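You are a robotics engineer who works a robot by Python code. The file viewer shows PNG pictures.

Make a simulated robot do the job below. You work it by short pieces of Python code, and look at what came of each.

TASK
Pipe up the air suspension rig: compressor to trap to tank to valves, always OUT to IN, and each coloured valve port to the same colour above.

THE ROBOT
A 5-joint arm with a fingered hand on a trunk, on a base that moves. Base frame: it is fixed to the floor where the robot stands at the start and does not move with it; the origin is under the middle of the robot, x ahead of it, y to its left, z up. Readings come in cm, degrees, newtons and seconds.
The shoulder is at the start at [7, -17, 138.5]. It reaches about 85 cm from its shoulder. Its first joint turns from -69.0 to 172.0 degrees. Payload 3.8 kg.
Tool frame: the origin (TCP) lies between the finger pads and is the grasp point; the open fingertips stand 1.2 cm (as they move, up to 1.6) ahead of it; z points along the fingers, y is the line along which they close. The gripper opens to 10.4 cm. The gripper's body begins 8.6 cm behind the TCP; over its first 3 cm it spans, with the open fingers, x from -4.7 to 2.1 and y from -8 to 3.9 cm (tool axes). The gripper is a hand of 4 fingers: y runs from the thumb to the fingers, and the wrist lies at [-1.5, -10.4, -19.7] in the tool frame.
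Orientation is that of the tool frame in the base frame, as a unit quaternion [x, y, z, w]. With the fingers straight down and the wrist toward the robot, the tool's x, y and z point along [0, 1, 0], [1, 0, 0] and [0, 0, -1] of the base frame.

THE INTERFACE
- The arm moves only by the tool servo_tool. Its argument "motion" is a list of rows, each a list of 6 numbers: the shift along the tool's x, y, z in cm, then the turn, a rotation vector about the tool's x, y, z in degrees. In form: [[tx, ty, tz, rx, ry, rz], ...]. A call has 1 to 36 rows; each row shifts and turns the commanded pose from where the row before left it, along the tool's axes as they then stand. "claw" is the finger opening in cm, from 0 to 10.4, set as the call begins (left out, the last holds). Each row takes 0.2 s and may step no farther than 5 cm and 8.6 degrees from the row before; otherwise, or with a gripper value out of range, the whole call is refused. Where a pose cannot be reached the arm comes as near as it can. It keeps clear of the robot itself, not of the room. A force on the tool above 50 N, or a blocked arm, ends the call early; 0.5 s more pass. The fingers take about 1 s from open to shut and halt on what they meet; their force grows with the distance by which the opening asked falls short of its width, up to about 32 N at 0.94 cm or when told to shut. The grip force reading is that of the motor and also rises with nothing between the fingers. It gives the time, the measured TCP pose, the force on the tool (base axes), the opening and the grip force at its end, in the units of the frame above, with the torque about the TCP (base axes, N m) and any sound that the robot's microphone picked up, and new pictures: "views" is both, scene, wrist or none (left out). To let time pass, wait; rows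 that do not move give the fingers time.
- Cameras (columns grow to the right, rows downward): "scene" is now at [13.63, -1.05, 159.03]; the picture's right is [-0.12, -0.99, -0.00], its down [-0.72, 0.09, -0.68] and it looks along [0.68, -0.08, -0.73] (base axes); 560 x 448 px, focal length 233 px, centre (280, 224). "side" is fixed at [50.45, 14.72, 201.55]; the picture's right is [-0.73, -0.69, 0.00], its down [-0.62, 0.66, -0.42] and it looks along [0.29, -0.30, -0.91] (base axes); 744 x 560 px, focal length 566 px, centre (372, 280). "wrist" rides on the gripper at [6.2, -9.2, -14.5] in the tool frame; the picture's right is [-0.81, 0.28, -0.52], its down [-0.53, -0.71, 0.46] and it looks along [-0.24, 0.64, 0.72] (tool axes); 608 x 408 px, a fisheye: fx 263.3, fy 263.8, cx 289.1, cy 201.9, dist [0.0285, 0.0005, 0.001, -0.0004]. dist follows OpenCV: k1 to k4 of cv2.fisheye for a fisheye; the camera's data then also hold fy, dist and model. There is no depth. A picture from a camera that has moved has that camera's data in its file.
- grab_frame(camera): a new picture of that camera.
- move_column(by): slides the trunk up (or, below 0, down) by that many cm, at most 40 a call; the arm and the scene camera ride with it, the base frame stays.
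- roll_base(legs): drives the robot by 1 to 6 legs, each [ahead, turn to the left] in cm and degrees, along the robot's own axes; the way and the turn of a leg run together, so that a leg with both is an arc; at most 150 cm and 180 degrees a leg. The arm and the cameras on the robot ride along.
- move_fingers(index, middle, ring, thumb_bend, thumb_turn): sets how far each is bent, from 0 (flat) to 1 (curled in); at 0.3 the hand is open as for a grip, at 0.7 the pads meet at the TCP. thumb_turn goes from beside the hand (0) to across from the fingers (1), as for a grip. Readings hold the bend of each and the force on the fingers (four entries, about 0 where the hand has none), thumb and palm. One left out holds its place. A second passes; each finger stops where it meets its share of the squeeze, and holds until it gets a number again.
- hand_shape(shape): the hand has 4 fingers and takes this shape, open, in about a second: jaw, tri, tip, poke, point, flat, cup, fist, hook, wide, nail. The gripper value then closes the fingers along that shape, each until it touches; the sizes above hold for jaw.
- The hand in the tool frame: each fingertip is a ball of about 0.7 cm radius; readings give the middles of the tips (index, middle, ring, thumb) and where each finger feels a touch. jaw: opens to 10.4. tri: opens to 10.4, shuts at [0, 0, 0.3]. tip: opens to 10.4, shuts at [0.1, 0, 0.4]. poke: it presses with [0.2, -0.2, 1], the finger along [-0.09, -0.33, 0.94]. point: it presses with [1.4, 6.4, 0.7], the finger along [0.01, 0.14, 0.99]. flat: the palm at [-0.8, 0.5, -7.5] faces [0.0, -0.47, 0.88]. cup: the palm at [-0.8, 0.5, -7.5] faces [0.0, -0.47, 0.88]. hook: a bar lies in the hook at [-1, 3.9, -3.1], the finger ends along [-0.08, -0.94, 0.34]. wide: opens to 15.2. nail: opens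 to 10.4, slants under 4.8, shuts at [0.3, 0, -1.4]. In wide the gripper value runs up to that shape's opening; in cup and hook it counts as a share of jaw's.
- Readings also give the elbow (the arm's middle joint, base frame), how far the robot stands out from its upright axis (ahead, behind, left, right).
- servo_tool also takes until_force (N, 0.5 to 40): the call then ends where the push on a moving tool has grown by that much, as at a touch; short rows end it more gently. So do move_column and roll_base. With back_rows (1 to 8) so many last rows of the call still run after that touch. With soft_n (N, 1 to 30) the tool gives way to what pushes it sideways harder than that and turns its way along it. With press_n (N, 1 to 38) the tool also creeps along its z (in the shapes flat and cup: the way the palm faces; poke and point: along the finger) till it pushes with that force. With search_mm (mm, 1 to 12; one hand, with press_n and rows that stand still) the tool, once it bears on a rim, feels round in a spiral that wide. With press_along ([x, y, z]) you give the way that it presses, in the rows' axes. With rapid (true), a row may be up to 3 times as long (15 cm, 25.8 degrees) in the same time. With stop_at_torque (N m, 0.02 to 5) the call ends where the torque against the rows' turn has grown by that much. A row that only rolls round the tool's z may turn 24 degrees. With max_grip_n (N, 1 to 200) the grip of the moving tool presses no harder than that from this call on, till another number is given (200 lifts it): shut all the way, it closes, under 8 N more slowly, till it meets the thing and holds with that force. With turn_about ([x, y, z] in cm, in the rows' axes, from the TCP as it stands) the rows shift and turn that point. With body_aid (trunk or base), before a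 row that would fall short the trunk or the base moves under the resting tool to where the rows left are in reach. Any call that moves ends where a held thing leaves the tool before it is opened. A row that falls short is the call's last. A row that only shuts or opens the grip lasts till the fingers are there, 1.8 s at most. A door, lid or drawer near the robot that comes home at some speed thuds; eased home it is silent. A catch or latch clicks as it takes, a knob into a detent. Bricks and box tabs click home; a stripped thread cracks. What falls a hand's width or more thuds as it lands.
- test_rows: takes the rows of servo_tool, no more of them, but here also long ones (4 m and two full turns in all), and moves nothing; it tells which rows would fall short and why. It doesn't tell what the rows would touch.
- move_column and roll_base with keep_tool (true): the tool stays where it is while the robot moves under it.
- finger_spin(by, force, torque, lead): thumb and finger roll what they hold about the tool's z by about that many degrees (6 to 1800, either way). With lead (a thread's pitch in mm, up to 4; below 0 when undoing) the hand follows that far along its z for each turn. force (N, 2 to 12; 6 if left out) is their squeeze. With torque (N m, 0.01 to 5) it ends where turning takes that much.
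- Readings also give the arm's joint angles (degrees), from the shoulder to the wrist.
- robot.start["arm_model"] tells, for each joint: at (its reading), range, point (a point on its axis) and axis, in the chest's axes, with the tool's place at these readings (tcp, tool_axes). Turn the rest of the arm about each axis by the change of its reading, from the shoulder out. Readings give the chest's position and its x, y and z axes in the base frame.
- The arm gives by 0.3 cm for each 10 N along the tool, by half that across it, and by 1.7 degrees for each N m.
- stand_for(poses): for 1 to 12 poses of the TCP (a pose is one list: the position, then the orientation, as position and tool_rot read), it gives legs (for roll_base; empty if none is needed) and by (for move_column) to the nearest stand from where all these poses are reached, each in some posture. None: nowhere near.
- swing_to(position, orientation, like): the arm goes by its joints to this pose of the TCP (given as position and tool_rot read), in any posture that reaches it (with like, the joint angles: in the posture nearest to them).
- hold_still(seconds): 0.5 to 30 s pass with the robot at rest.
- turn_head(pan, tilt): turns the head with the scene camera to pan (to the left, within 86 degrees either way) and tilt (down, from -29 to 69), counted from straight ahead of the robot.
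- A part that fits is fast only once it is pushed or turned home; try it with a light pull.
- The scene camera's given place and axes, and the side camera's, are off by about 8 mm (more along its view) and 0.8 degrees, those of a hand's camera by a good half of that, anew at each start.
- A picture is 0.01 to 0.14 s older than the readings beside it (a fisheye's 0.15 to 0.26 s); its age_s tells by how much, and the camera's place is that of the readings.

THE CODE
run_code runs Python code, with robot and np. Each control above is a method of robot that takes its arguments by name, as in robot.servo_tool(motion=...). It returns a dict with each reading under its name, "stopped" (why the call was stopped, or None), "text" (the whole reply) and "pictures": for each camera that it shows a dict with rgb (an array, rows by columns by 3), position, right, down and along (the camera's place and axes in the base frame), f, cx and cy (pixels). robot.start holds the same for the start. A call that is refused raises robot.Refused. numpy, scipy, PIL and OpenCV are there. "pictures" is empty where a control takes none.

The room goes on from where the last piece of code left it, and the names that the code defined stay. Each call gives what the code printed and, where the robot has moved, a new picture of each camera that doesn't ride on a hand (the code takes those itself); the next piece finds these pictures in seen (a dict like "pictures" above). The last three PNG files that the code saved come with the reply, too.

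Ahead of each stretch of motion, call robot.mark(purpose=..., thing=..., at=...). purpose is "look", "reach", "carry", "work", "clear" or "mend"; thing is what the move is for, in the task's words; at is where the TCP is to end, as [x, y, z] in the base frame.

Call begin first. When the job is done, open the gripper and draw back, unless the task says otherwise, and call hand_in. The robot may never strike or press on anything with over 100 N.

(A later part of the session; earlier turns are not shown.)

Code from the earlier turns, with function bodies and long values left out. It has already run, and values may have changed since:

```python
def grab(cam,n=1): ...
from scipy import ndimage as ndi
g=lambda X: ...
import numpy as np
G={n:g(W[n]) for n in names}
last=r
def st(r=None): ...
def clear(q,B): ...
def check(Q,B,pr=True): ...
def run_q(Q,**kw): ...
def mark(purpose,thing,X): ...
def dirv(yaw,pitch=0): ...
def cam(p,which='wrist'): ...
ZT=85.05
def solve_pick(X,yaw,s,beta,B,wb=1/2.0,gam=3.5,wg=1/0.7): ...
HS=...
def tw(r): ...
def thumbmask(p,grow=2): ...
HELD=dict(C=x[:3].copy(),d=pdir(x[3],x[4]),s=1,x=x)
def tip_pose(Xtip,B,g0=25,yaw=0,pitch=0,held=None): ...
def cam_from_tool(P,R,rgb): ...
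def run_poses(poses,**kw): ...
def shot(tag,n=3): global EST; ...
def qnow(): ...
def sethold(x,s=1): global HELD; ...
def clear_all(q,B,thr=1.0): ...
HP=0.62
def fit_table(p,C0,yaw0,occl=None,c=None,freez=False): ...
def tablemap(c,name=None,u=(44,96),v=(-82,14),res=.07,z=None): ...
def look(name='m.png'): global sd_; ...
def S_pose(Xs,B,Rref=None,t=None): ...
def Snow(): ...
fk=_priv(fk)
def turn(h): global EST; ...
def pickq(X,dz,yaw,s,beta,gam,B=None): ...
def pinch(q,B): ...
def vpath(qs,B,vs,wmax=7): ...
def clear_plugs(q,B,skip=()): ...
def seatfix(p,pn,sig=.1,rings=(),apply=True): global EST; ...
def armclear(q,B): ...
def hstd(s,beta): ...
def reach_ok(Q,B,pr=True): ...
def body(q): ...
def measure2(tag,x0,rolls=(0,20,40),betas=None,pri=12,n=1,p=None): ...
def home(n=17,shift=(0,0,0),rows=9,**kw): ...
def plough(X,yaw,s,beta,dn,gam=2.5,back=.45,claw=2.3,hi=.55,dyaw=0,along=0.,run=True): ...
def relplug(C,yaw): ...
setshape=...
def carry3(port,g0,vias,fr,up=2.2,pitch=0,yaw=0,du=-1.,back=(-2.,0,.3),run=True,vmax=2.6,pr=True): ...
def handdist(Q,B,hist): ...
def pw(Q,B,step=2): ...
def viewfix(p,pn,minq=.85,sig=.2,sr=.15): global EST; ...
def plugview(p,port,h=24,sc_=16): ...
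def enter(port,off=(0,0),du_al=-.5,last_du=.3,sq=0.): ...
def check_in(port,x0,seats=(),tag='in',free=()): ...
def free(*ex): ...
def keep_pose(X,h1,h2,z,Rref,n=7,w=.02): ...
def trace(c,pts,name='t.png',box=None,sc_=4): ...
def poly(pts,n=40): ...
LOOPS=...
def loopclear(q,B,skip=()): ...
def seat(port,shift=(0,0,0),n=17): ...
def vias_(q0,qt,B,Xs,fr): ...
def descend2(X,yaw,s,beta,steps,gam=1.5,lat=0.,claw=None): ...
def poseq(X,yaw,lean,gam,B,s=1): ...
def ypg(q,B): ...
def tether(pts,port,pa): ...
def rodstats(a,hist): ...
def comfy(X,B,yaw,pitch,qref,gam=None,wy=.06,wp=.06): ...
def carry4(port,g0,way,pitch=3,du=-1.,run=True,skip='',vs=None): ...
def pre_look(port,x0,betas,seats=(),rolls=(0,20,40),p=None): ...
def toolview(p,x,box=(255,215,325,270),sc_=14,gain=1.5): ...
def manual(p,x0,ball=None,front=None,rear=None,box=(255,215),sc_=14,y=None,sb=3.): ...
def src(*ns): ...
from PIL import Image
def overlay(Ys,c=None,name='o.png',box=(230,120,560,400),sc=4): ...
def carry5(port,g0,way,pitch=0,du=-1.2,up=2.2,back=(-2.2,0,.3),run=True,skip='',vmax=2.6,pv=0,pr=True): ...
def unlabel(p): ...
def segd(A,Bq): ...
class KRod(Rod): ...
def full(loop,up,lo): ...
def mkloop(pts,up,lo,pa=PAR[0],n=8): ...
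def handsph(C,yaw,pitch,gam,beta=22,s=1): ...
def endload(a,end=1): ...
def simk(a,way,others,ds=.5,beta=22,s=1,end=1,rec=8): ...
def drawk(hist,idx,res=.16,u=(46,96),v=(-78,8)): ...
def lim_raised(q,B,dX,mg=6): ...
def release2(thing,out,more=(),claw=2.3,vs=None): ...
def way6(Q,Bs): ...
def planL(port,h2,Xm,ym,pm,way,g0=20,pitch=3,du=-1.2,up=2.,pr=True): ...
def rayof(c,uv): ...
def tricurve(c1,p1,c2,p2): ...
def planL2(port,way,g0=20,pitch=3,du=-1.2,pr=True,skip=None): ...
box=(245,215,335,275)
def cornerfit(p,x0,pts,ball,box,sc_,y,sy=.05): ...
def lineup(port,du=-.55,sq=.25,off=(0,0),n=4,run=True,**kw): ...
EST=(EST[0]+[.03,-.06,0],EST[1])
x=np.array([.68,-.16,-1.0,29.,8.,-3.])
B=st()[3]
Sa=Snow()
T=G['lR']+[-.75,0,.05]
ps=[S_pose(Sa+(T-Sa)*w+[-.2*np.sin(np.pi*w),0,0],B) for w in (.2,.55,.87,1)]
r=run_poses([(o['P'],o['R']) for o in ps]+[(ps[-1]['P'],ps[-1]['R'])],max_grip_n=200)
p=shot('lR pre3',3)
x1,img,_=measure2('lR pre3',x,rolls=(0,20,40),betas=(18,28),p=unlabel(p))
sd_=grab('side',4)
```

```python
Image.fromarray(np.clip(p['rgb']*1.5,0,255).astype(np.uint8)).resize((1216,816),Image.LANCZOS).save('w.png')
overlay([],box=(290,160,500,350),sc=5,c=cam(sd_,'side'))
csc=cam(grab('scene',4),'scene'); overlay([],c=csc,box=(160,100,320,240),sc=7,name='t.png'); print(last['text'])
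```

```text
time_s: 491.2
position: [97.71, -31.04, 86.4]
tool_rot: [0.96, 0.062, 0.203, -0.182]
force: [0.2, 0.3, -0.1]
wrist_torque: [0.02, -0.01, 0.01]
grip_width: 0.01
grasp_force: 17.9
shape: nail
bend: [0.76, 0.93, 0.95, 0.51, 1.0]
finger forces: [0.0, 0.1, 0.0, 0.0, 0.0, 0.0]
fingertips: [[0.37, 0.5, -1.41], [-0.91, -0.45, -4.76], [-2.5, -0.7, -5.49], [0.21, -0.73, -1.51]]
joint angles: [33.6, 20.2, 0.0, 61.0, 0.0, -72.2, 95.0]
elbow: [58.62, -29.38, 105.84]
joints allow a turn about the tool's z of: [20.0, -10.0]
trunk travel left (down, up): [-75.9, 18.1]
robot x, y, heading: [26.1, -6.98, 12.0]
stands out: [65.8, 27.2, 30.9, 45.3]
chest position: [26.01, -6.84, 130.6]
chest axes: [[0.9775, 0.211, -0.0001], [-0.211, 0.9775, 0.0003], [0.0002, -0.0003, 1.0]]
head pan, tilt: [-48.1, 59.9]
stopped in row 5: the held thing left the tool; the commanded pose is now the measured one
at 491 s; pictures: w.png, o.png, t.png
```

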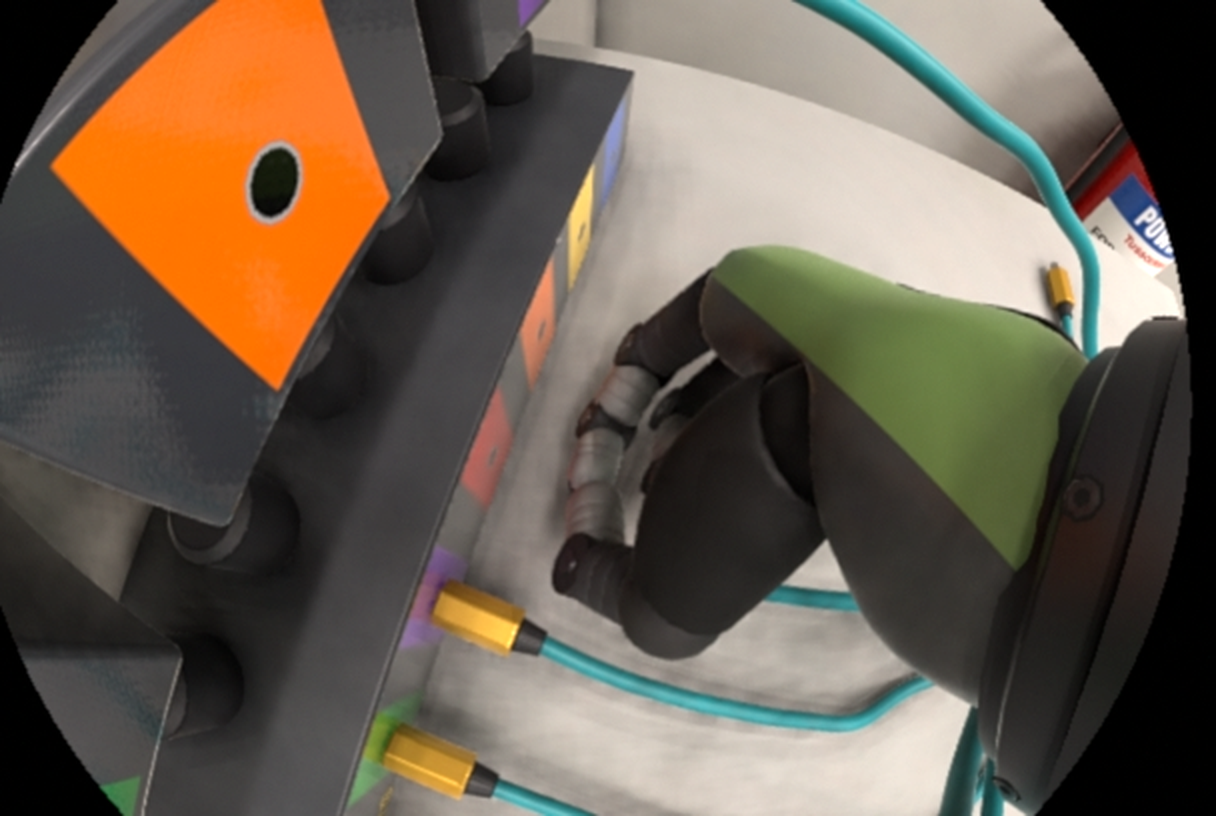

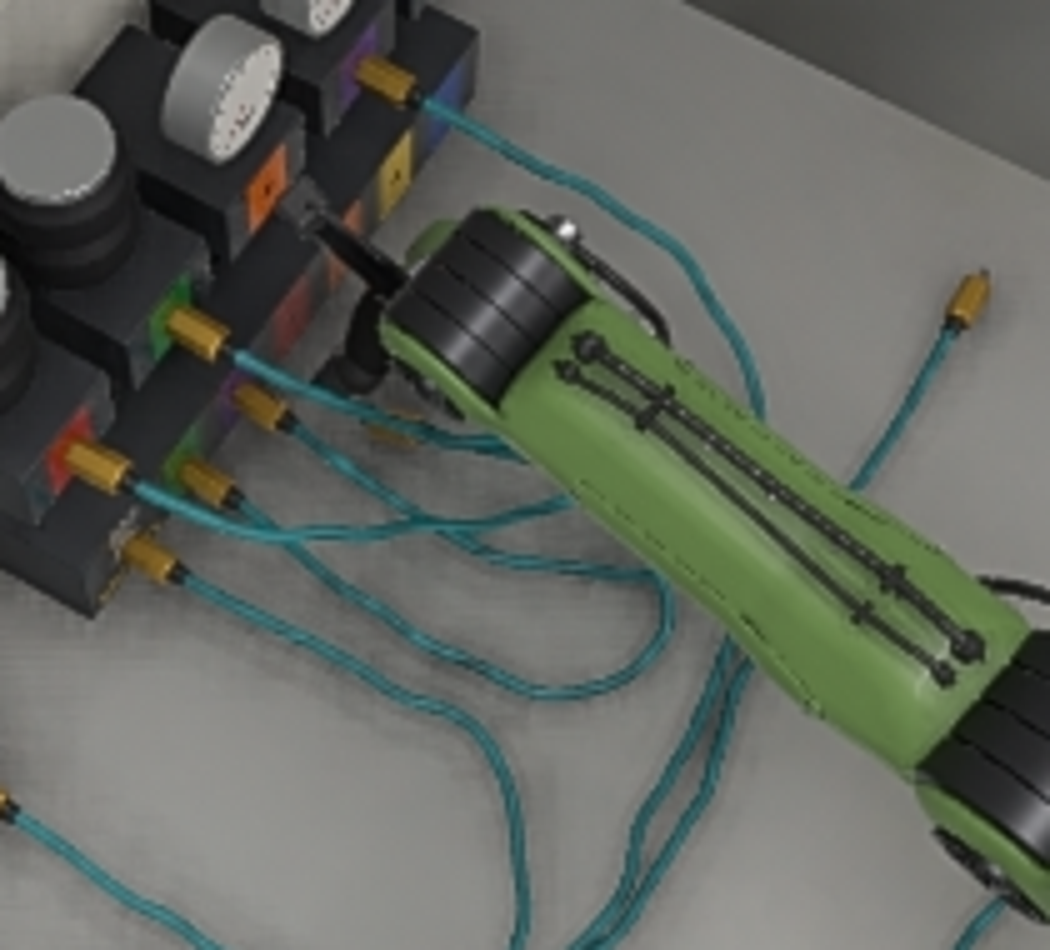

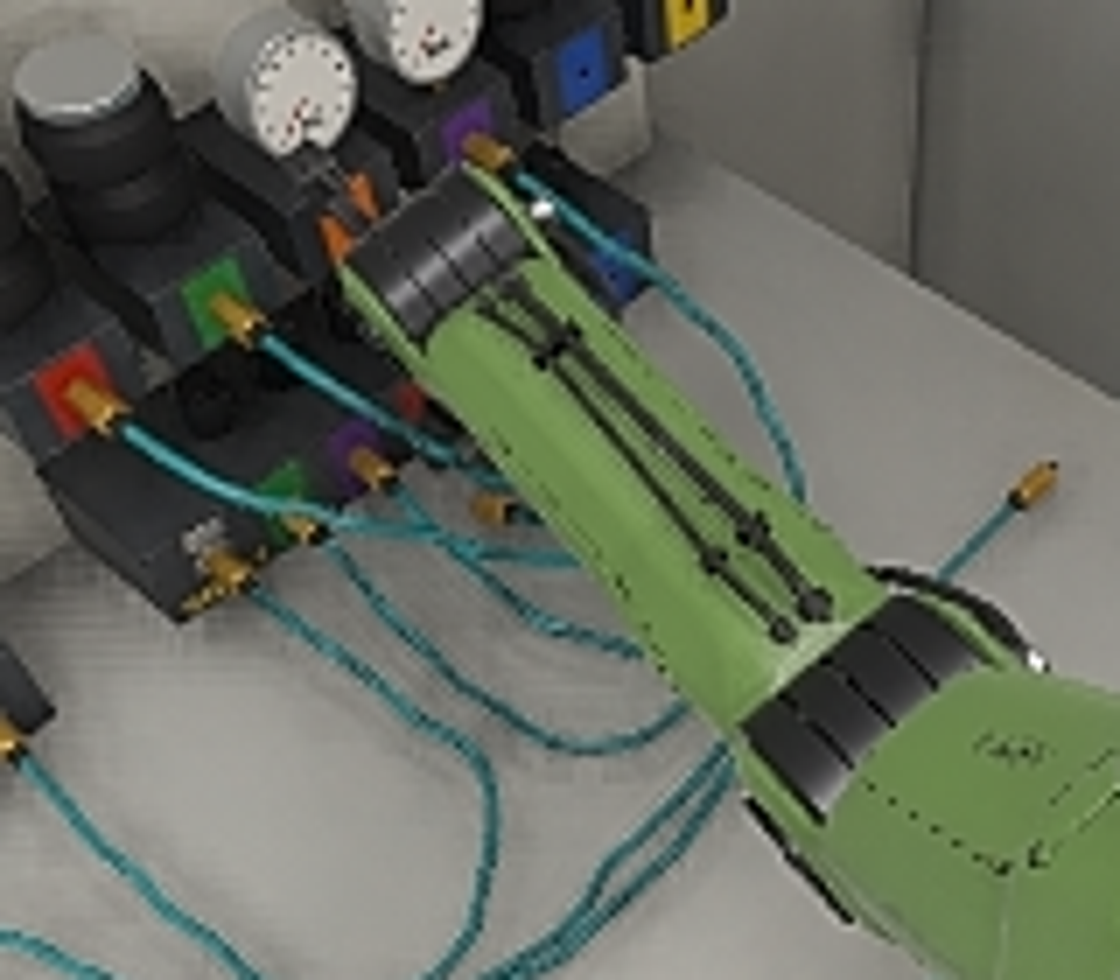

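```python
I1=tablemap(cam(sd_,'side'),None,u=(72,95),v=(-60,-38),res=.035,z=ZT+.65); I2=tablemap(csc,None,u=(72,95),v=(-60,-38),res=.035,z=ZT+.65); I3=tablemap(cam_from_tool(*EST,p['rgb']),None,u=(72,95),v=(-60,-38),res=.035,z=ZT+.5)
Image.fromarray(np.clip(np.hstack([I1,I2,I3])*1.4,0,255).astype(np.uint8)).save('m.png')
```

```text
at 491 s; pictures: m.png
```

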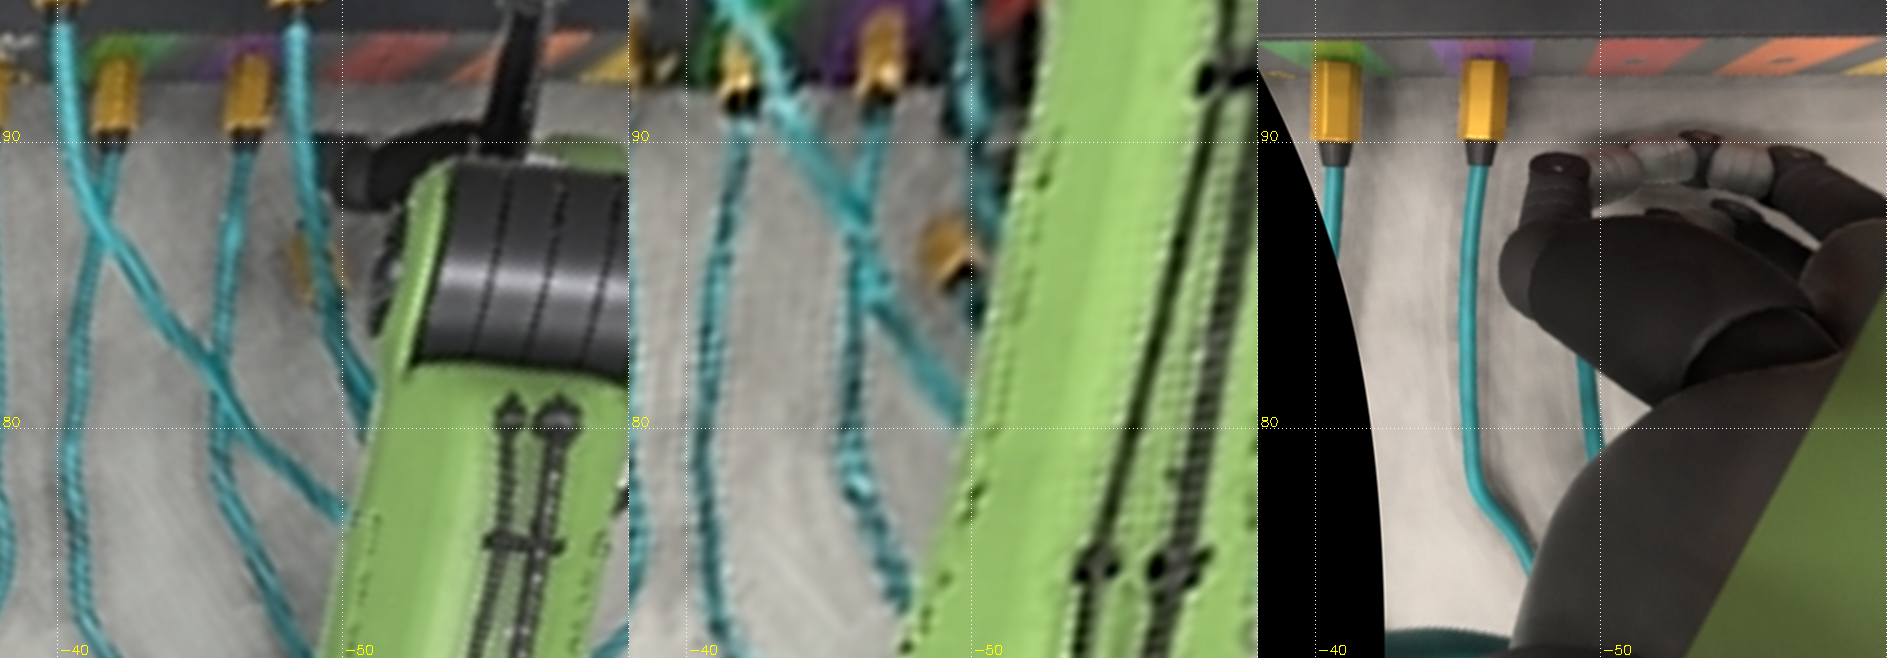

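```python
Xr=np.array([85.6,-49.1]); yr=9
import io,contextlib
for z_ in (122,126,130.6):
    for h_ in (0.4,6,10,14,18):
        B_=np.array([24.05,-12,h_,z_]); o=solve_pick(np.array([Xr[0]-.45,Xr[1],ZT+.85]),yr,1,27,B_,gam=2.5); oi=tip_pose(G['lR']+[1,0,0],B_,15,held=hstd(1,26))
        print(z_,h_,'pick',o['x'].round(1),o['q'].round(0),clear(o['q'],B_),clear_plugs(o['q'],B_)[:2],loopclear(o['q'],B_,skip='R')[:3],'| ins',round(oi['gam'],1),oi['q'].round(0),clear_plugs(oi['q'],B_)[:2],clear_all(oi['q'],B_,.6))
```

```text
122 0.4 pick [11.2  0.8  1.8] [ 20.  24.  91. -76.  80.] (0.16, 2, 0) (1.5, 'lP') (-3.1, 'G', 15) | ins 18.3 [ 40.  21.  68. -85.  92.] (0.82, 'lP') [(17, 13, 0.2)]
122 6 pick [5.5 0.5 0.5] [ 16.  31.  93. -80.  90.] (0.18, 2, 0) (1.23, 'lP') (-3.4, 'G', 15) | ins 13.0 [ 34.  28.  74. -86.  96.] (0.47, 'lP') [(17, 13, 0.56)]
122 10 pick [0.2 0.  0. ] [ 13.  36.  94. -84.  99.] (0.21, 2, 0) (0.99, 'lP') (-3.4, 'G', 15) | ins 9.0 [ 29.  33.  77. -87.  99.] (0.2, 'lP') []
122 14 pick [-6.2 -0.7  0.6] [ 10.  40.  95. -88. 110.] (0.25, 2, 0) (0.74, 'lP') (-2.4, 'G', 15) | ins 4.7 [ 24.  38.  80. -87. 103.] (-0.07, 'lP') [(17, 11, 0.4)]
122 18 pick [-12.8  -1.7   3.4] [  5.  45.  96. -91. 122.] (0.21, 7, 0) (0.46, 'lP') (-1.3, 'G', 15) | ins 0.1 [ 18.  43.  83. -88. 108.] (-0.35, 'lP') [(17, 11, 0.05)]
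126 0.4 pick [13.1  0.9  2. ] [ 18.  23.  85. -68.  79.] (0.16, 2, 0) (1.58, 'lP') (-2.8, 'G', 15) | ins 18.9 [ 38.  21.  63. -78.  93.] (0.86, 'lP') [(17, 13, 0.2)]
126 6 pick [8.2 0.7 0.6] [ 14.  30.  88. -72.  89.] (0.17, 2, 0) (1.35, 'lP') (-3.3, 'G', 15) | ins 14.0 [ 32.  27.  69. -80.  97.] (0.54, 'lP') [(17, 13, 0.43)]
126 10 pick [ 3.6  0.4 -0. ] [ 11.  34.  90. -76.  98.] (0.19, 2, 0) (1.14, 'lP') (-3.7, 'G', 15) | ins 10.3 [ 28.  32.  72. -81. 101.] (0.29, 'lP') []
126 14 pick [-1.9 -0.2  0.2] [  7.  39.  91. -79. 108.] (0.22, 2, 0) (0.91, 'lP') (-3.1, 'G', 15) | ins 6.4 [ 23.  36.  75. -81. 105.] (0.03, 'lP') [(17, 11, 0.54)]
126 18 pick [-7.7 -1.1  2.4] [  3.  43.  92. -82. 120.] (0.25, 7, 0) (0.71, 'lP') (-2.1, 'G', 15) | ins 2.2 [ 17.  41.  78. -82. 109.] (-0.23, 'lP') [(17, 11, 0.19)]
130.6 0.4 pick [15.2  1.   2.3] [ 17.  22.  78. -58.  77.] (0.15, 2, 0) (1.67, 'lP') (-2.4, 'G', 15) | ins 19.9 [ 38.  20.  54. -70.  94.] (0.93, 'lP') [(17, 13, 0.2)]
130.6 6 pick [11.4  1.   0.8] [ 13.  28.  81. -62.  87.] (0.16, 2, 0) (1.49, 'lP') (-3.0, 'G', 15) | ins 15.5 [ 32.  26.  61. -72.  98.] (0.63, 'lP') [(17, 13, 0.29)]
130.6 10 pick [ 7.7  0.8 -0.1] [ 10.  33.  83. -65.  95.] (0.17, 2, 0) (1.31, 'lP') (-3.2, 'G', 15) | ins 12.1 [ 27.  30.  65. -73. 102.] (0.41, 'lP') []
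130.6 14 pick [ 3.1  0.4 -0.4] [  6.  37.  84. -69. 105.] (0.19, 2, 0) (1.11, 'lP') (-3.7, 'G', 15) | ins 8.5 [ 22.  34.  68. -73. 106.] (0.17, 'lP') []
130.6 18 pick [-1.9 -0.3  0.6] [  2.  41.  85. -72. 115.] (0.22, 2, 0) (0.91, 'lP') (-3.1, 'G', 15) | ins 4.8 [ 17.  38.  70. -74. 110.] (-0.06, 'lP') [(17, 11, 0.41)]
at 491 s; pictures: none, as the robot has not moved
```

```python
for z_ in (110,113,116,119):
    for h_ in (0.4,):
        B_=np.array([24.05,-12,h_,z_])
        for gm in (2.5,4):
            o=solve_pick(np.array([Xr[0]-.45,Xr[1],ZT+.85]),10,1,27,B_,gam=gm); oi=tip_pose(G['lR']+[1,0,0],B_,15,held=hstd(1,26))
            print(z_,h_,'pick',o['x'].round(1),o['q'].round(0),clear(o['q'],B_),armclear(o['q'],B_),fk(o['q'],B_)[2].round(0),loopclear(o['q'],B_,skip='R')[:3],'| ins',round(oi['gam'],1),oi['q'].round(0),clear_plugs(oi['q'],B_)[:2],clear_all(oi['q'],B_,.6),armclear(oi['q'],B_))
print(robot.start['text'][:1500])
```

```text
110 0.4 pick [6.2 0.4 1.3] [ 31.  26. 101. -97.  78.] (-6.69, 19, 0) -6.7 [ 49. -44.  85.] (-3.6, 'G', 15) | ins 17.8 [  49.   23.   76. -101.   88.] (0.79, 'lP') [(17, 13, 0.2)] -0.4
110 0.4 pick [4.6 0.3 1. ] [ 32.  26. 100. -98.  79.] (-6.47, 19, 0) -6.5 [ 50. -44.  86.] (-3.3, 'G', 15) | ins 17.8 [  49.   23.   76. -101.   88.] (0.79, 'lP') [(17, 13, 0.2)] -0.4
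113 0.4 pick [6.9 0.5 1.4] [ 28.  26.  99. -92.  79.] (-4.73, 19, 0) -4.7 [ 48. -44.  87.] (-3.5, 'G', 15) | ins 17.7 [ 46.  23.  75. -98.  90.] (0.78, 'lP') [(17, 13, 0.2)] 1.3
113 0.4 pick [5.3 0.4 1. ] [ 28.  26.  98. -93.  80.] (-4.55, 19, 0) -4.5 [ 48. -43.  88.] (-3.3, 'G', 15) | ins 17.7 [ 46.  23.  75. -98.  90.] (0.78, 'lP') [(17, 13, 0.2)] 1.3
116 0.4 pick [7.9 0.5 1.4] [ 25.  25.  97. -87.  79.] (-2.39, 19, 0) -2.4 [ 47. -43.  89.] (-3.4, 'G', 15) | ins 17.7 [ 43.  22.  74. -94.  91.] (0.78, 'lP') [(17, 13, 0.2)] 3.2
116 0.4 pick [6.3 0.4 1.1] [ 26.  25.  96. -88.  81.] (-2.34, 19, 0) -2.3 [ 47. -43.  90.] (-3.2, 'G', 15) | ins 17.7 [ 43.  22.  74. -94.  91.] (0.78, 'lP') [(17, 13, 0.2)] 3.2
119 0.4 pick [9.1 0.6 1.5] [ 22.  25.  94. -81.  80.] (0.09, 19, 0) 0.1 [ 46. -43.  92.] (-3.3, 'G', 15) | ins 17.9 [ 41.  22.  71. -89.  92.] (0.79, 'lP') [(17, 13, 0.2)] 5.2
119 0.4 pick [7.4 0.5 1.2] [ 23.  25.  93. -83.  81.] (0.09, 19, 0) 0.1 [ 46. -43.  92.] (-3.1, 'G', 15) | ins 17.9 [ 41.  22.  71. -89.  92.] (0.79, 'lP') [(17, 13, 0.2)] 5.2
time_s: 0.0
position: [32.81, -15.97, 97.99]
tool_rot: [0.709, 0.705, -0.003, 0.002]
force: [-0.5, 0.2, -1.1]
wrist_torque: [0.0, 0.05, 0.0]
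grip_width: 10.35
grasp_force: 0.1
shape: jaw
bend: [0.3, 0.3, 0.3, 0.3, 0.97]
finger forces: [0.0, 0.1, 0.1, 0.1, 0.0, 0.1]
fingertips: [[0.64, 5.77, 0.33], [-1.04, 5.9, 0.4], [-2.83, 5.89, -0.05], [0.07, -5.88, 0.17]]
joint angles: [-23.1, 1.0, 0.0, 143.3, 0.0, -83.2, 0.9]
elbow: [-3.58, -17.63, 106.26]
trunk travel left (down, up): [-83.8, 10.2]
robot x, y, heading: [-0.38, -0.06, -0.0]
stands out: [40.5, 27.2, 30.9, 30.9]
chest position: [0.01, -0.02, 138.48]
chest axes: [[1.0, 0.0, 0.0], [0.0, 1.0, 0.0001], [0.0, -0.0001, 1.0]]
head pan, tilt: [-6.8, 46.9]
at 491 s; pictures: none, as the robot has not moved
```

```python
B=st()[3]; B2=B.copy(); B2[2]=11; q0=qnow(); HELD=hstd(1,27); HELD['x']=np.r_[HELD['C'],27,0,0]
qp=solve_pick(np.array([Xr[0]-.45,Xr[1],ZT+.85]),10,1,27,B2,gam=3.)['q']
qe=lim_raised(qp,B2,np.array([81,-52.5,102.])-pinch(qp,B2)); print(qe.round(0),pinch(qe,B),ypg(qe,B2))
qa=lim_raised(q0,B,np.array([-1.2,-.2,1.6])); qb=lim_raised(q0,B,np.array([-4.,-1,7])); qc=lim_raised(q0*.6+qe*.4,B,np.array([80,-53,102.])-pinch(q0*.6+qe*.4,B))
Q=vpath([q0,qa,qb,qc,qe],B,[.7,1.4,2.4,2.8,1.4]); m=check(Q,B); print([loopclear(q,B,skip='R')[:2] for q in Q[::2]],[loopclear(qe,B+[0,0,a,0],skip='R')[:2] for a in (0,4,8,10.6)])
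assert m>.5 and reach_ok(Q,B)
mark('mend','slipped plug of the red hose',[Xr[0],Xr[1],ZT])
r=run_q(Q,claw=2.3)
look(); overlay([],box=(290,160,500,350),sc=5,c=cam(sd_,'side'))
p=shot('mend look',2); Image.fromarray(np.clip(p['rgb']*1.2,0,255).astype(np.uint8)).resize((1216,816),Image.LANCZOS).save('w.png')
```

```text
[  6.  48. 110. -95. 104.] [ 72.58 -62.28 101.99] [8, -1, -9]
rows 16 minclear (1.85, 2, 0) at 0 margin 11.2
 tcp [[89.0, -50.2, 87.0], [87.8, -50.5, 89.1], [86.2, -51.0, 92.1], [84.0, -51.5, 96.0], [81.1, -52.2, 100.0], [78.1, -55.6, 101.3], [75.5, -58.6, 101.1], [73.7, -61.3, 100.8]] [ 73.06 -62.53 100.57]
[(0.9, 'G'), (2.1, 'G'), (1.3, 'P'), (-0.1, 'P'), (2.2, 'P'), (4.2, 'P'), (5.4, 'P'), (5.8, 'P')] [(6.0, 'P'), (4.3, 'P'), (3.3, 'P'), (3.1, 'P')]
t=495.6 stop=None P=[ 72.85 -62.71 100.68] q=[  5.1  49.  110.  -95.  105. ] B=[ 24.05 -12.     0.38 130.6 ] F=[-0.1  0.1  0.7] w=2.25 gf=0.1 {"joints allow a turn about the tool's z of": [20.0, 0.0]}
   err [-0.21 -0.18  0.11] [-0.22 -0.25 -0.16]
[([91.46, -5.5], 0.0, 90), ([67.77, -51.05], 102.0, 62), ([67.06, 2.43], 87.0, 102), ([64.91, -15.83], 90.0, 88), ([51.72, -59.39], 91.0, 59), ([51.17, -6.03], 99.0, 44)]
at 496 s; pictures: scene, side, m.png, o.png, w.png
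```

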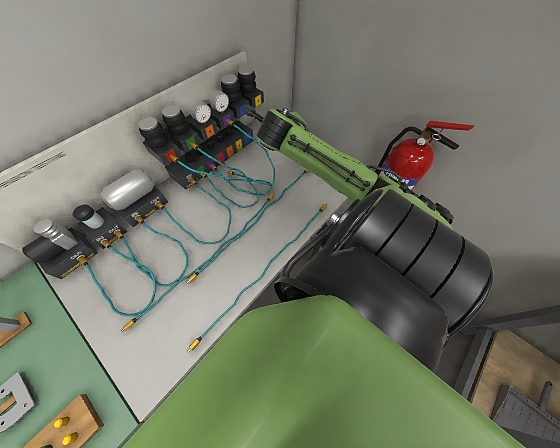

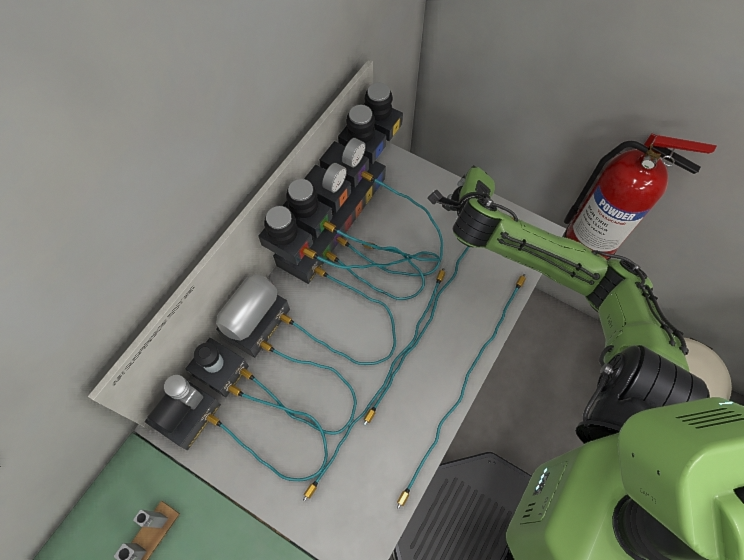

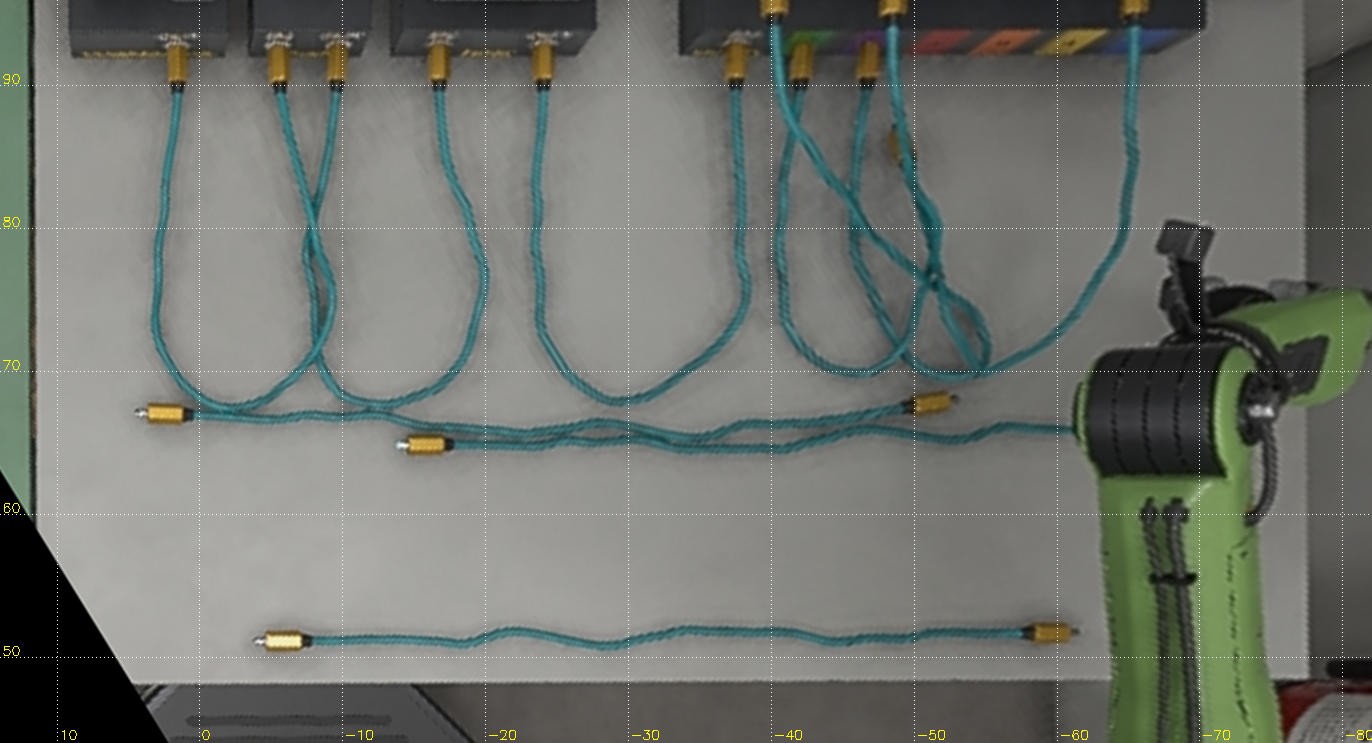

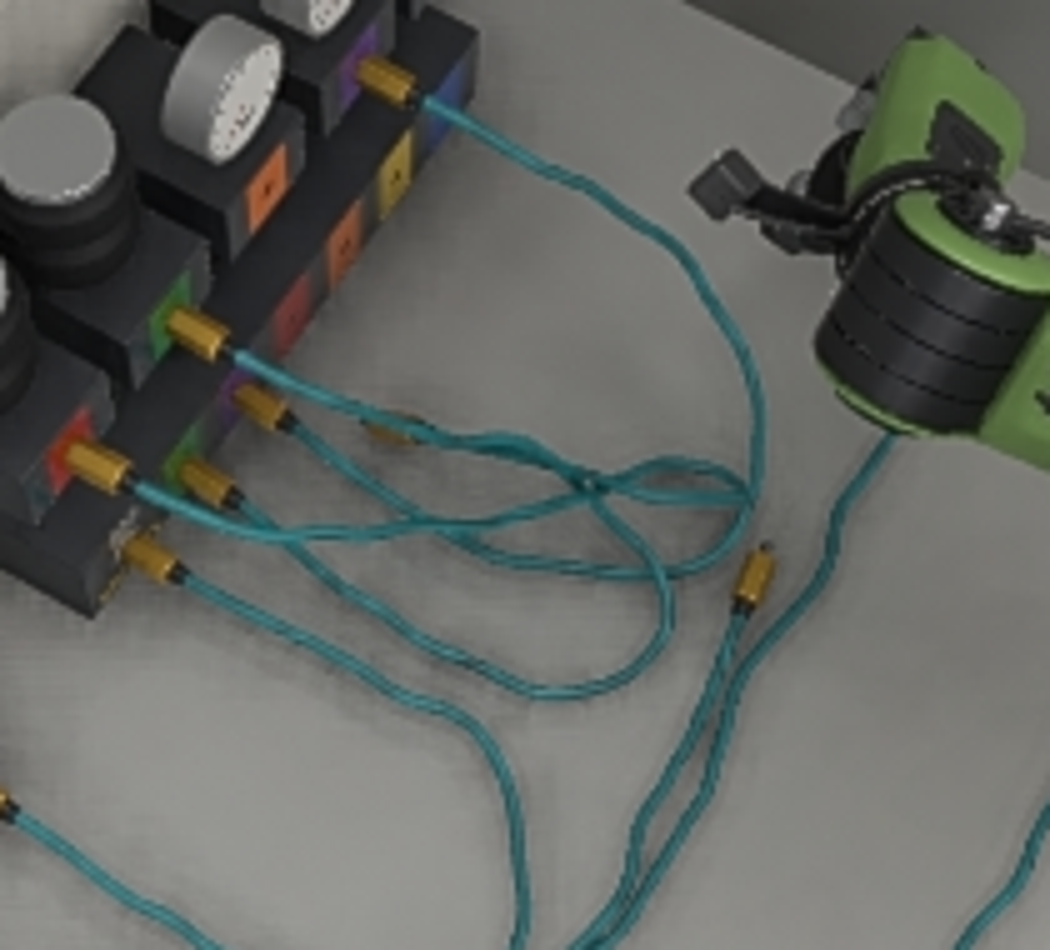

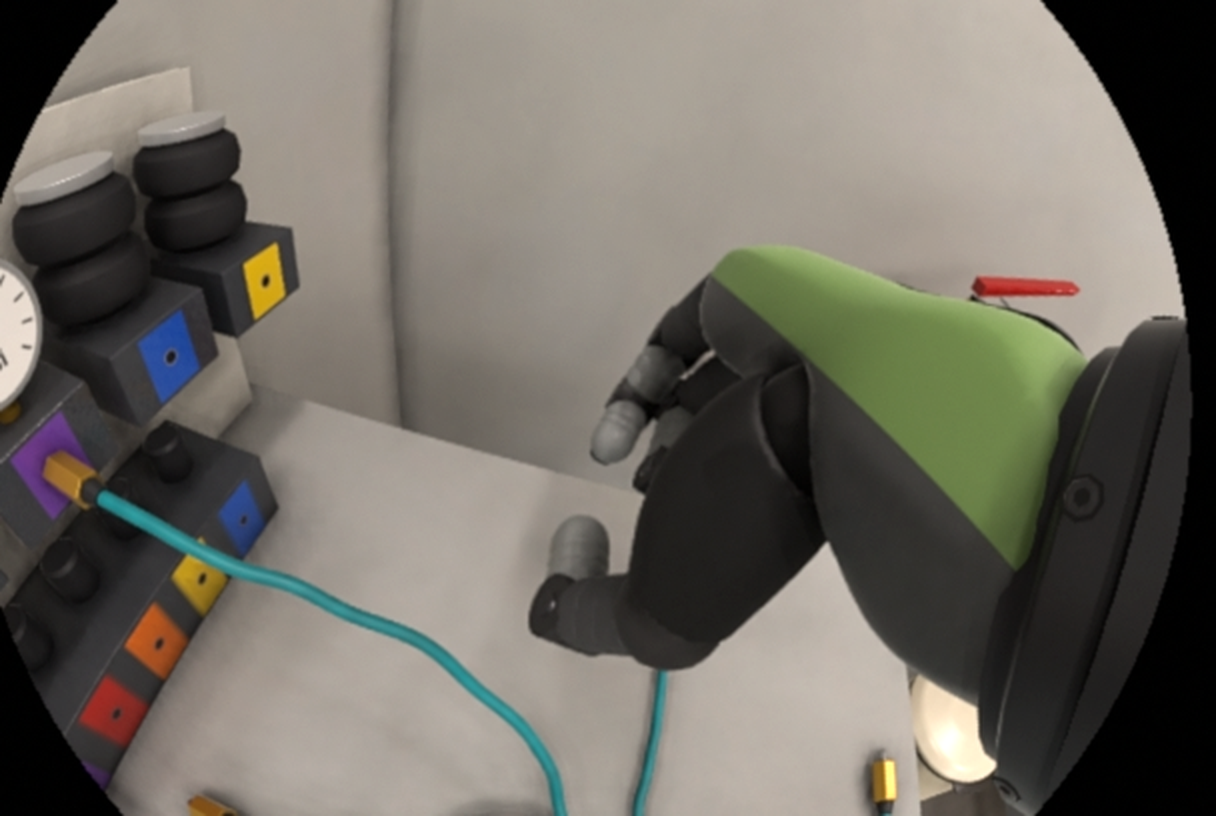

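```python
def from_side(pts):
    c=cam(sd_,'side'); out=[]
    for px,py,z_ in pts:
        d=rayof(c,np.array([px,py])/5+(290,160)); out.append(c['position']+d*(z_-c['position'][2])/d[2])
    return np.array(out)
Rp=np.vstack([G['uR']-[1.2,0,0],from_side([(270,538,99.2),(420,522,97.8),(520,510,96.6),(600,485,95.3),(680,462,93.3),(745,490,89.5),(680,498,86.3),(600,478,85.5),(500,448,85.4)]),[85.6,-49.1,85.65]])
Gp=np.vstack([G['uG']-[1.2,0,0],from_side([(330,402,99.4),(450,438,98),(530,445,96.5),(600,495,94.3),(665,580,90.5),(640,670,87.2),(550,695,85.6),(400,630,85.7),(300,550,86.8)]),G['lG']-[1.2,0,0]])
print(Rp.round(1),Gp.round(1)); pa=(2400,15,.28)
k=KRod((0,0),(0,53),*pa); k.GJ=0; print(setshape(k,Rp)); k.clamp(0,G['uR']-[1.2,0,0],[1,0,0]); k.th=k.theta(k.X)[0]
gq=KRod((0,0),(0,53),*pa); gq.GJ=1800; print(setshape(gq,Gp)); gq.clamp(0,G['uG']-[1.2,0,0],[1,0,0]); gq.clamp(1,G['lG']-[1.2,0,0],[1,0,0]); gq.th=gq.theta(gq.X)[0]
LOOPS['R']=k.X[1:-3].copy(); LOOPS['G']=gq.X[1:-1].copy()
B2=st()[3].copy(); B2[2]=11
for be in (12,20,27):
    o=solve_pick(np.array([Xr[0]-.45,Xr[1],ZT+.85]),12,1,be,B2,gam=3.); P_,R_=fk(o['q'],B2)[:2]; X_=P_+HS[:,:3]@R_.T
    print(be,o['x'].round(1),o['q'].round(0),clear(o['q'],B2))
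    for nm,Y in (('R',LOOPS['R'][:16]),('G',LOOPS['G']),('P',LOOPS['P'])):
        D=np.linalg.norm(X_[:,None]-Y[None],axis=-1)-HS[:,3:4]-.3; print('   ',nm,[(i,round(D[i].min(),1),(Y[D[i].argmin()]-X_[i]).round(1).tolist()) for i in range(len(HS)) if D[i].min()<.3])
```

```text
[[ 91.  -34.7 100. ]
 [ 83.5 -35.9  99.2]
 [ 79.1 -40.3  97.8]
 [ 76.2 -43.5  96.6]
 [ 74.2 -46.9  95.3]
 [ 72.2 -50.6  93.3]
 [ 69.8 -52.8  89.5]
 [ 72.6 -52.5  86.3]
 [ 76.4 -51.9  85.5]
 [ 81.1 -50.8  85.4]
 [ 85.6 -49.1  85.6]] [[ 91.1 -42.  100. ]
 [ 84.7 -42.3  99.4]
 [ 80.  -44.2  98. ]
 [ 77.4 -46.4  96.5]
 [ 74.2 -46.9  94.3]
 [ 70.4 -46.6  90.5]
 [ 69.7 -43.7  87.2]
 [ 72.8 -41.2  85.6]
 [ 80.1 -40.4  85.7]
 [ 85.8 -40.9  86.8]
 [ 91.1 -41.4  87.6]]
50.29495400367595
51.91516458424369
12 [5.5 0.7 1.5] [ 16.  32.  78. -77.  84.] (0.16, 2, 0)
    R [(15, np.float64(-0.2), [-2.3, 2.1, -2.3])]
    G [(14, np.float64(-0.5), [-2.6, 1.5, 0.8]), (15, np.float64(-2.6), [0.2, 0.1, -1.5])]
    P [(9, np.float64(-0.8), [0.5, -0.1, 0.1])]
20 [3.5 0.4 0.3] [ 12.  33.  81. -72.  92.] (0.17, 2, 0)
    R [(15, np.float64(-1.2), [-1.0, 2.2, -1.6])]
    G [(14, np.float64(-1.0), [-1.5, 1.5, 1.4]), (15, np.float64(-2.4), [1.5, 0.2, -0.8])]
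    P [(9, np.float64(-0.8), [0.4, -0.1, 0.2])]
27 [ 3.3  0.4 -0.1] [  9.  34.  83. -66.  98.] (0.16, 2, 0)
    R [(15, np.float64(-2.3), [-0.7, 1.1, -1.3]), (16, np.float64(0.3), [3.3, -0.5, -5.2])]
    G [(14, np.float64(-1.1), [-2.0, 1.1, 1.1]), (15, np.float64(-2.3), [1.5, -0.6, -0.8])]
    P [(9, np.float64(-0.7), [0.5, -0.1, 0.2])]
at 496 s; pictures: none, as the robot has not moved
```

```python
r=turn(11.)
B=st()[3]; q0=qnow(); yr=14; Xp=Xr-dirv(yr)[:2]*.45+[0,-.5]
qh=pickq(Xp,2.2,yr,1,24,3.); qa=lim_raised(qh,B,np.array([-.3,-1.3,3.5])); qb=lim_raised(qh,B,np.array([-1.8,-2.6,9]))
Q=vpath([q0,qb,qa,qh],B,[1.2,2.2,1.5,.6]); m=check(Q,B); print([loopclear(q,B)[:3] for q in Q])
assert m>.5 and reach_ok(Q,B)
r=run_q(Q+[Q[-1]]); print(g(r['wrist_torque']))
p=shot('mend hover',2); Image.fromarray(np.clip(p['rgb']*1.4,0,255).astype(np.uint8)).resize((1216,816),Image.LANCZOS).save('w.png')
sd_=grab('side',4); overlay([],box=(290,160,500,350),sc=5,c=cam(sd_,'side'))
```

```text
base 10.6 (10.15, 2, 11)
t=496.9 stop=None P=[ 81.46 -52.82 100.6 ] q=[  5.1  49.  109.9 -95.  105. ] B=[ 24.01 -12.13  11.19 130.7 ] F=[-1.1  0.5 -0.5] w=2.25 gf=0.2 
   pickq [ 85.2 -49.7] 2.2 True [-1.3 -0.1 -0. ] [ 11.  34.  85. -74.  97.]
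rows 11 minclear (2.39, 2, 0) at 10 margin 21.2
 tcp [[82.1, -52.8, 99.5], [82.8, -52.7, 98.2], [83.5, -52.5, 96.7], [84.0, -52.2, 94.8], [84.5, -51.8, 93.0], [85.0, -51.3, 91.5], [85.3, -50.9, 90.1], [85.4, -50.5, 88.9], [85.5, -50.1, 88.0], [85.5, -49.8, 87.2], [85.6, -49.5, 86.7]] [ 85.56 -49.54  86.65]
[(1.9, 'P', 2), (0.8, 'P', 2), (-0.1, 'P', 26), (-0.0, 'P', 1), (1.0, 'P', 29), (2.1, 'P', 30), (1.0, 'G', 14), (0.0, 'G', 14), (-0.7, 'G', 14), (-1.1, 'G', 14), (-1.4, 'G', 14)]
t=500.0 stop=None P=[ 85.46 -49.53  86.65] q=[ 10.9  34.5  84.9 -74.   97.4] B=[ 24.04 -12.08  11.14 130.7 ] F=[ 0.3 -0.1 -0.2] w=2.25 gf=0.1 {"joints allow a turn about the tool's z of": [20.0, -10.0]}
   err [-0.1   0.01 -0.  ] [ 0.05 -0.12 -0.18]
[-0.01  0.01  0.  ]
at 500 s; pictures: scene, side, w.png, o.png
```

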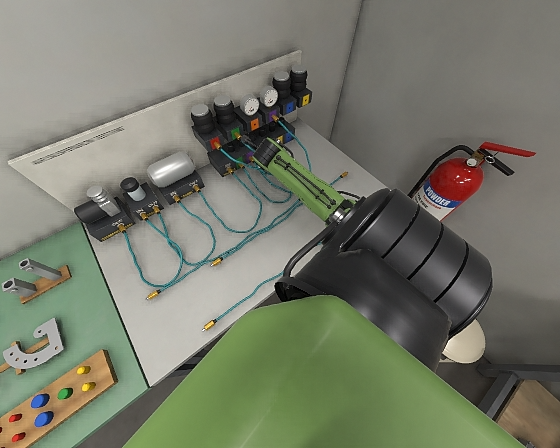

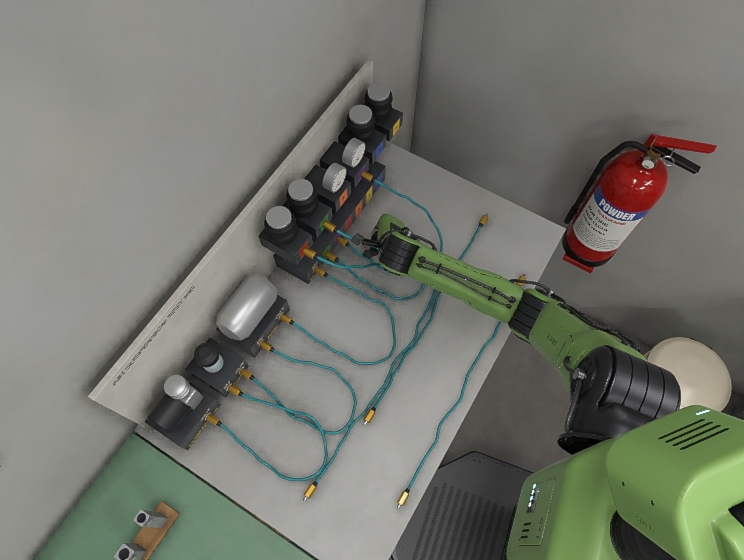

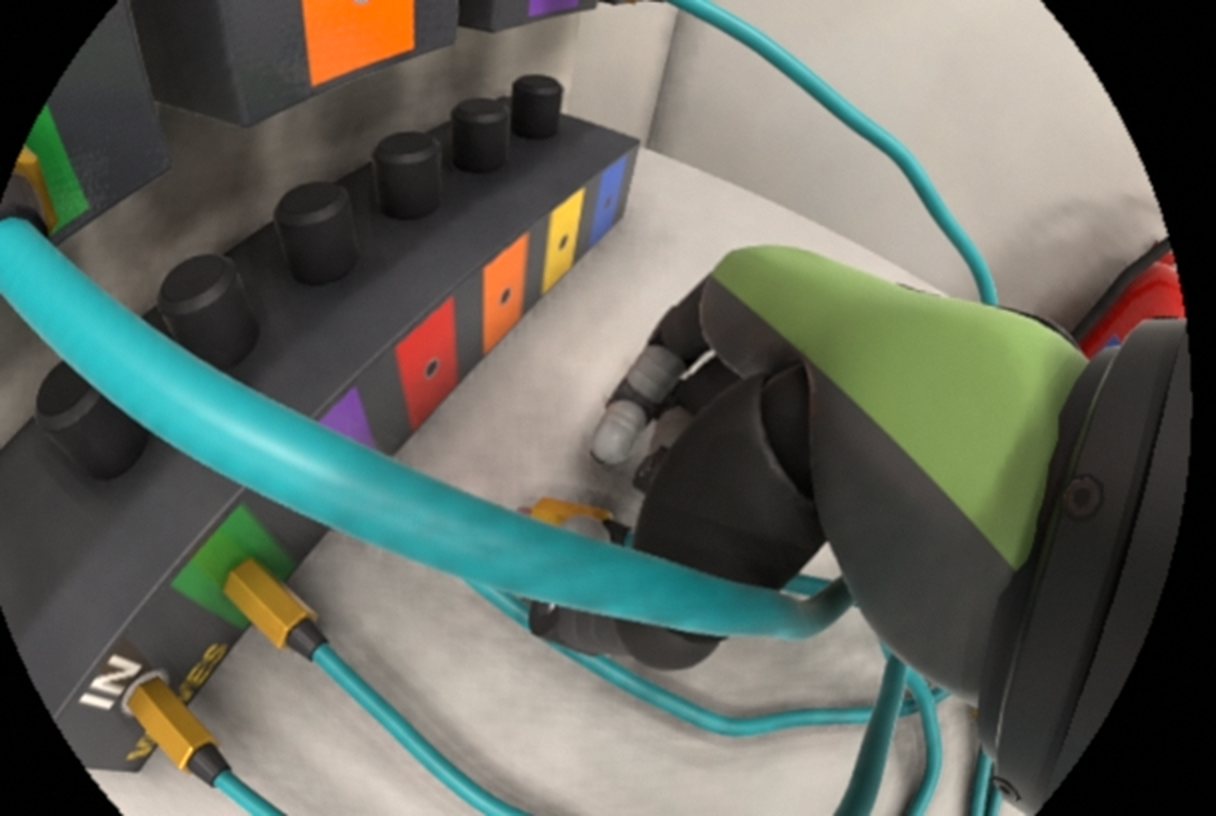

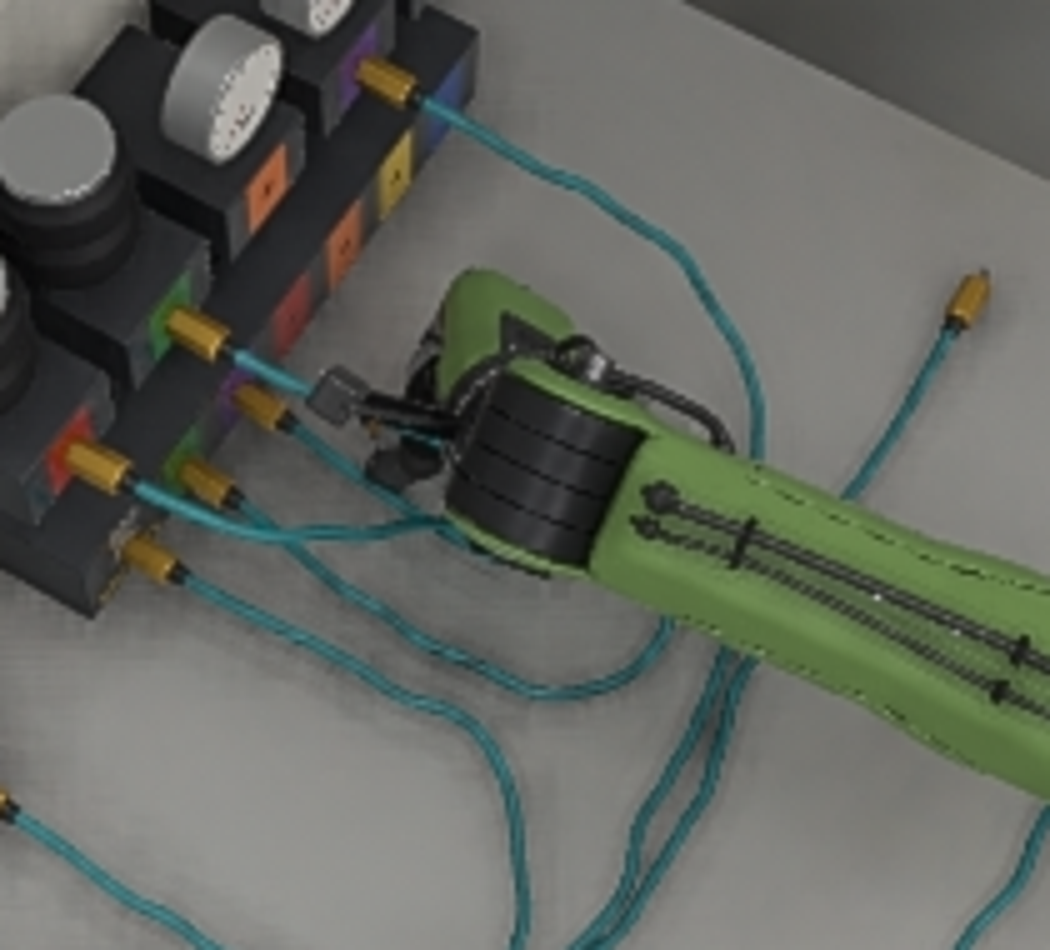

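```python
def tealmask(p,grow=2):
    I=p['rgb'].astype(float); return ndi.binary_dilation((I[...,1]>I[...,0]*1.35+6)&(I[...,2]>I[...,0]*1.3+5),iterations=grow)
viewfix(p,['lR','lO','lY','lB']); p['est']=EST
occ=tealmask(p,1)|thumbmask(p,1)
C,yw,img=fit_table(unlabel(p),[85.6,-49.1,ZT+HP],14,occl=occ); relplug(C,yw); Image.fromarray(np.clip(img*1.4,0,255).astype(np.uint8)).save('h.png')
I3=tablemap(cam_from_tool(*EST,p['rgb']),None,u=(79,91),v=(-55,-43),res=.015,z=ZT+.8); Image.fromarray(np.clip(I3*1.6,0,255).astype(np.uint8)).save('m.png')
```

```text
viewfix ['lR', 'lO', 'lY'] [ 0.07  0.11  0.01  0.01  0.   -0.02] sd [0.05 0.06 0.07] rms px 0.05
table plug [ 85.75 -49.21  85.67] yaw 17.4  cost/n 1.05
   pinch behind centre 0.59 lat -0.12 hand yaw -167.5 ball z [np.float64(87.81), np.float64(88.32)]
at 500 s; pictures: h.png, m.png
```

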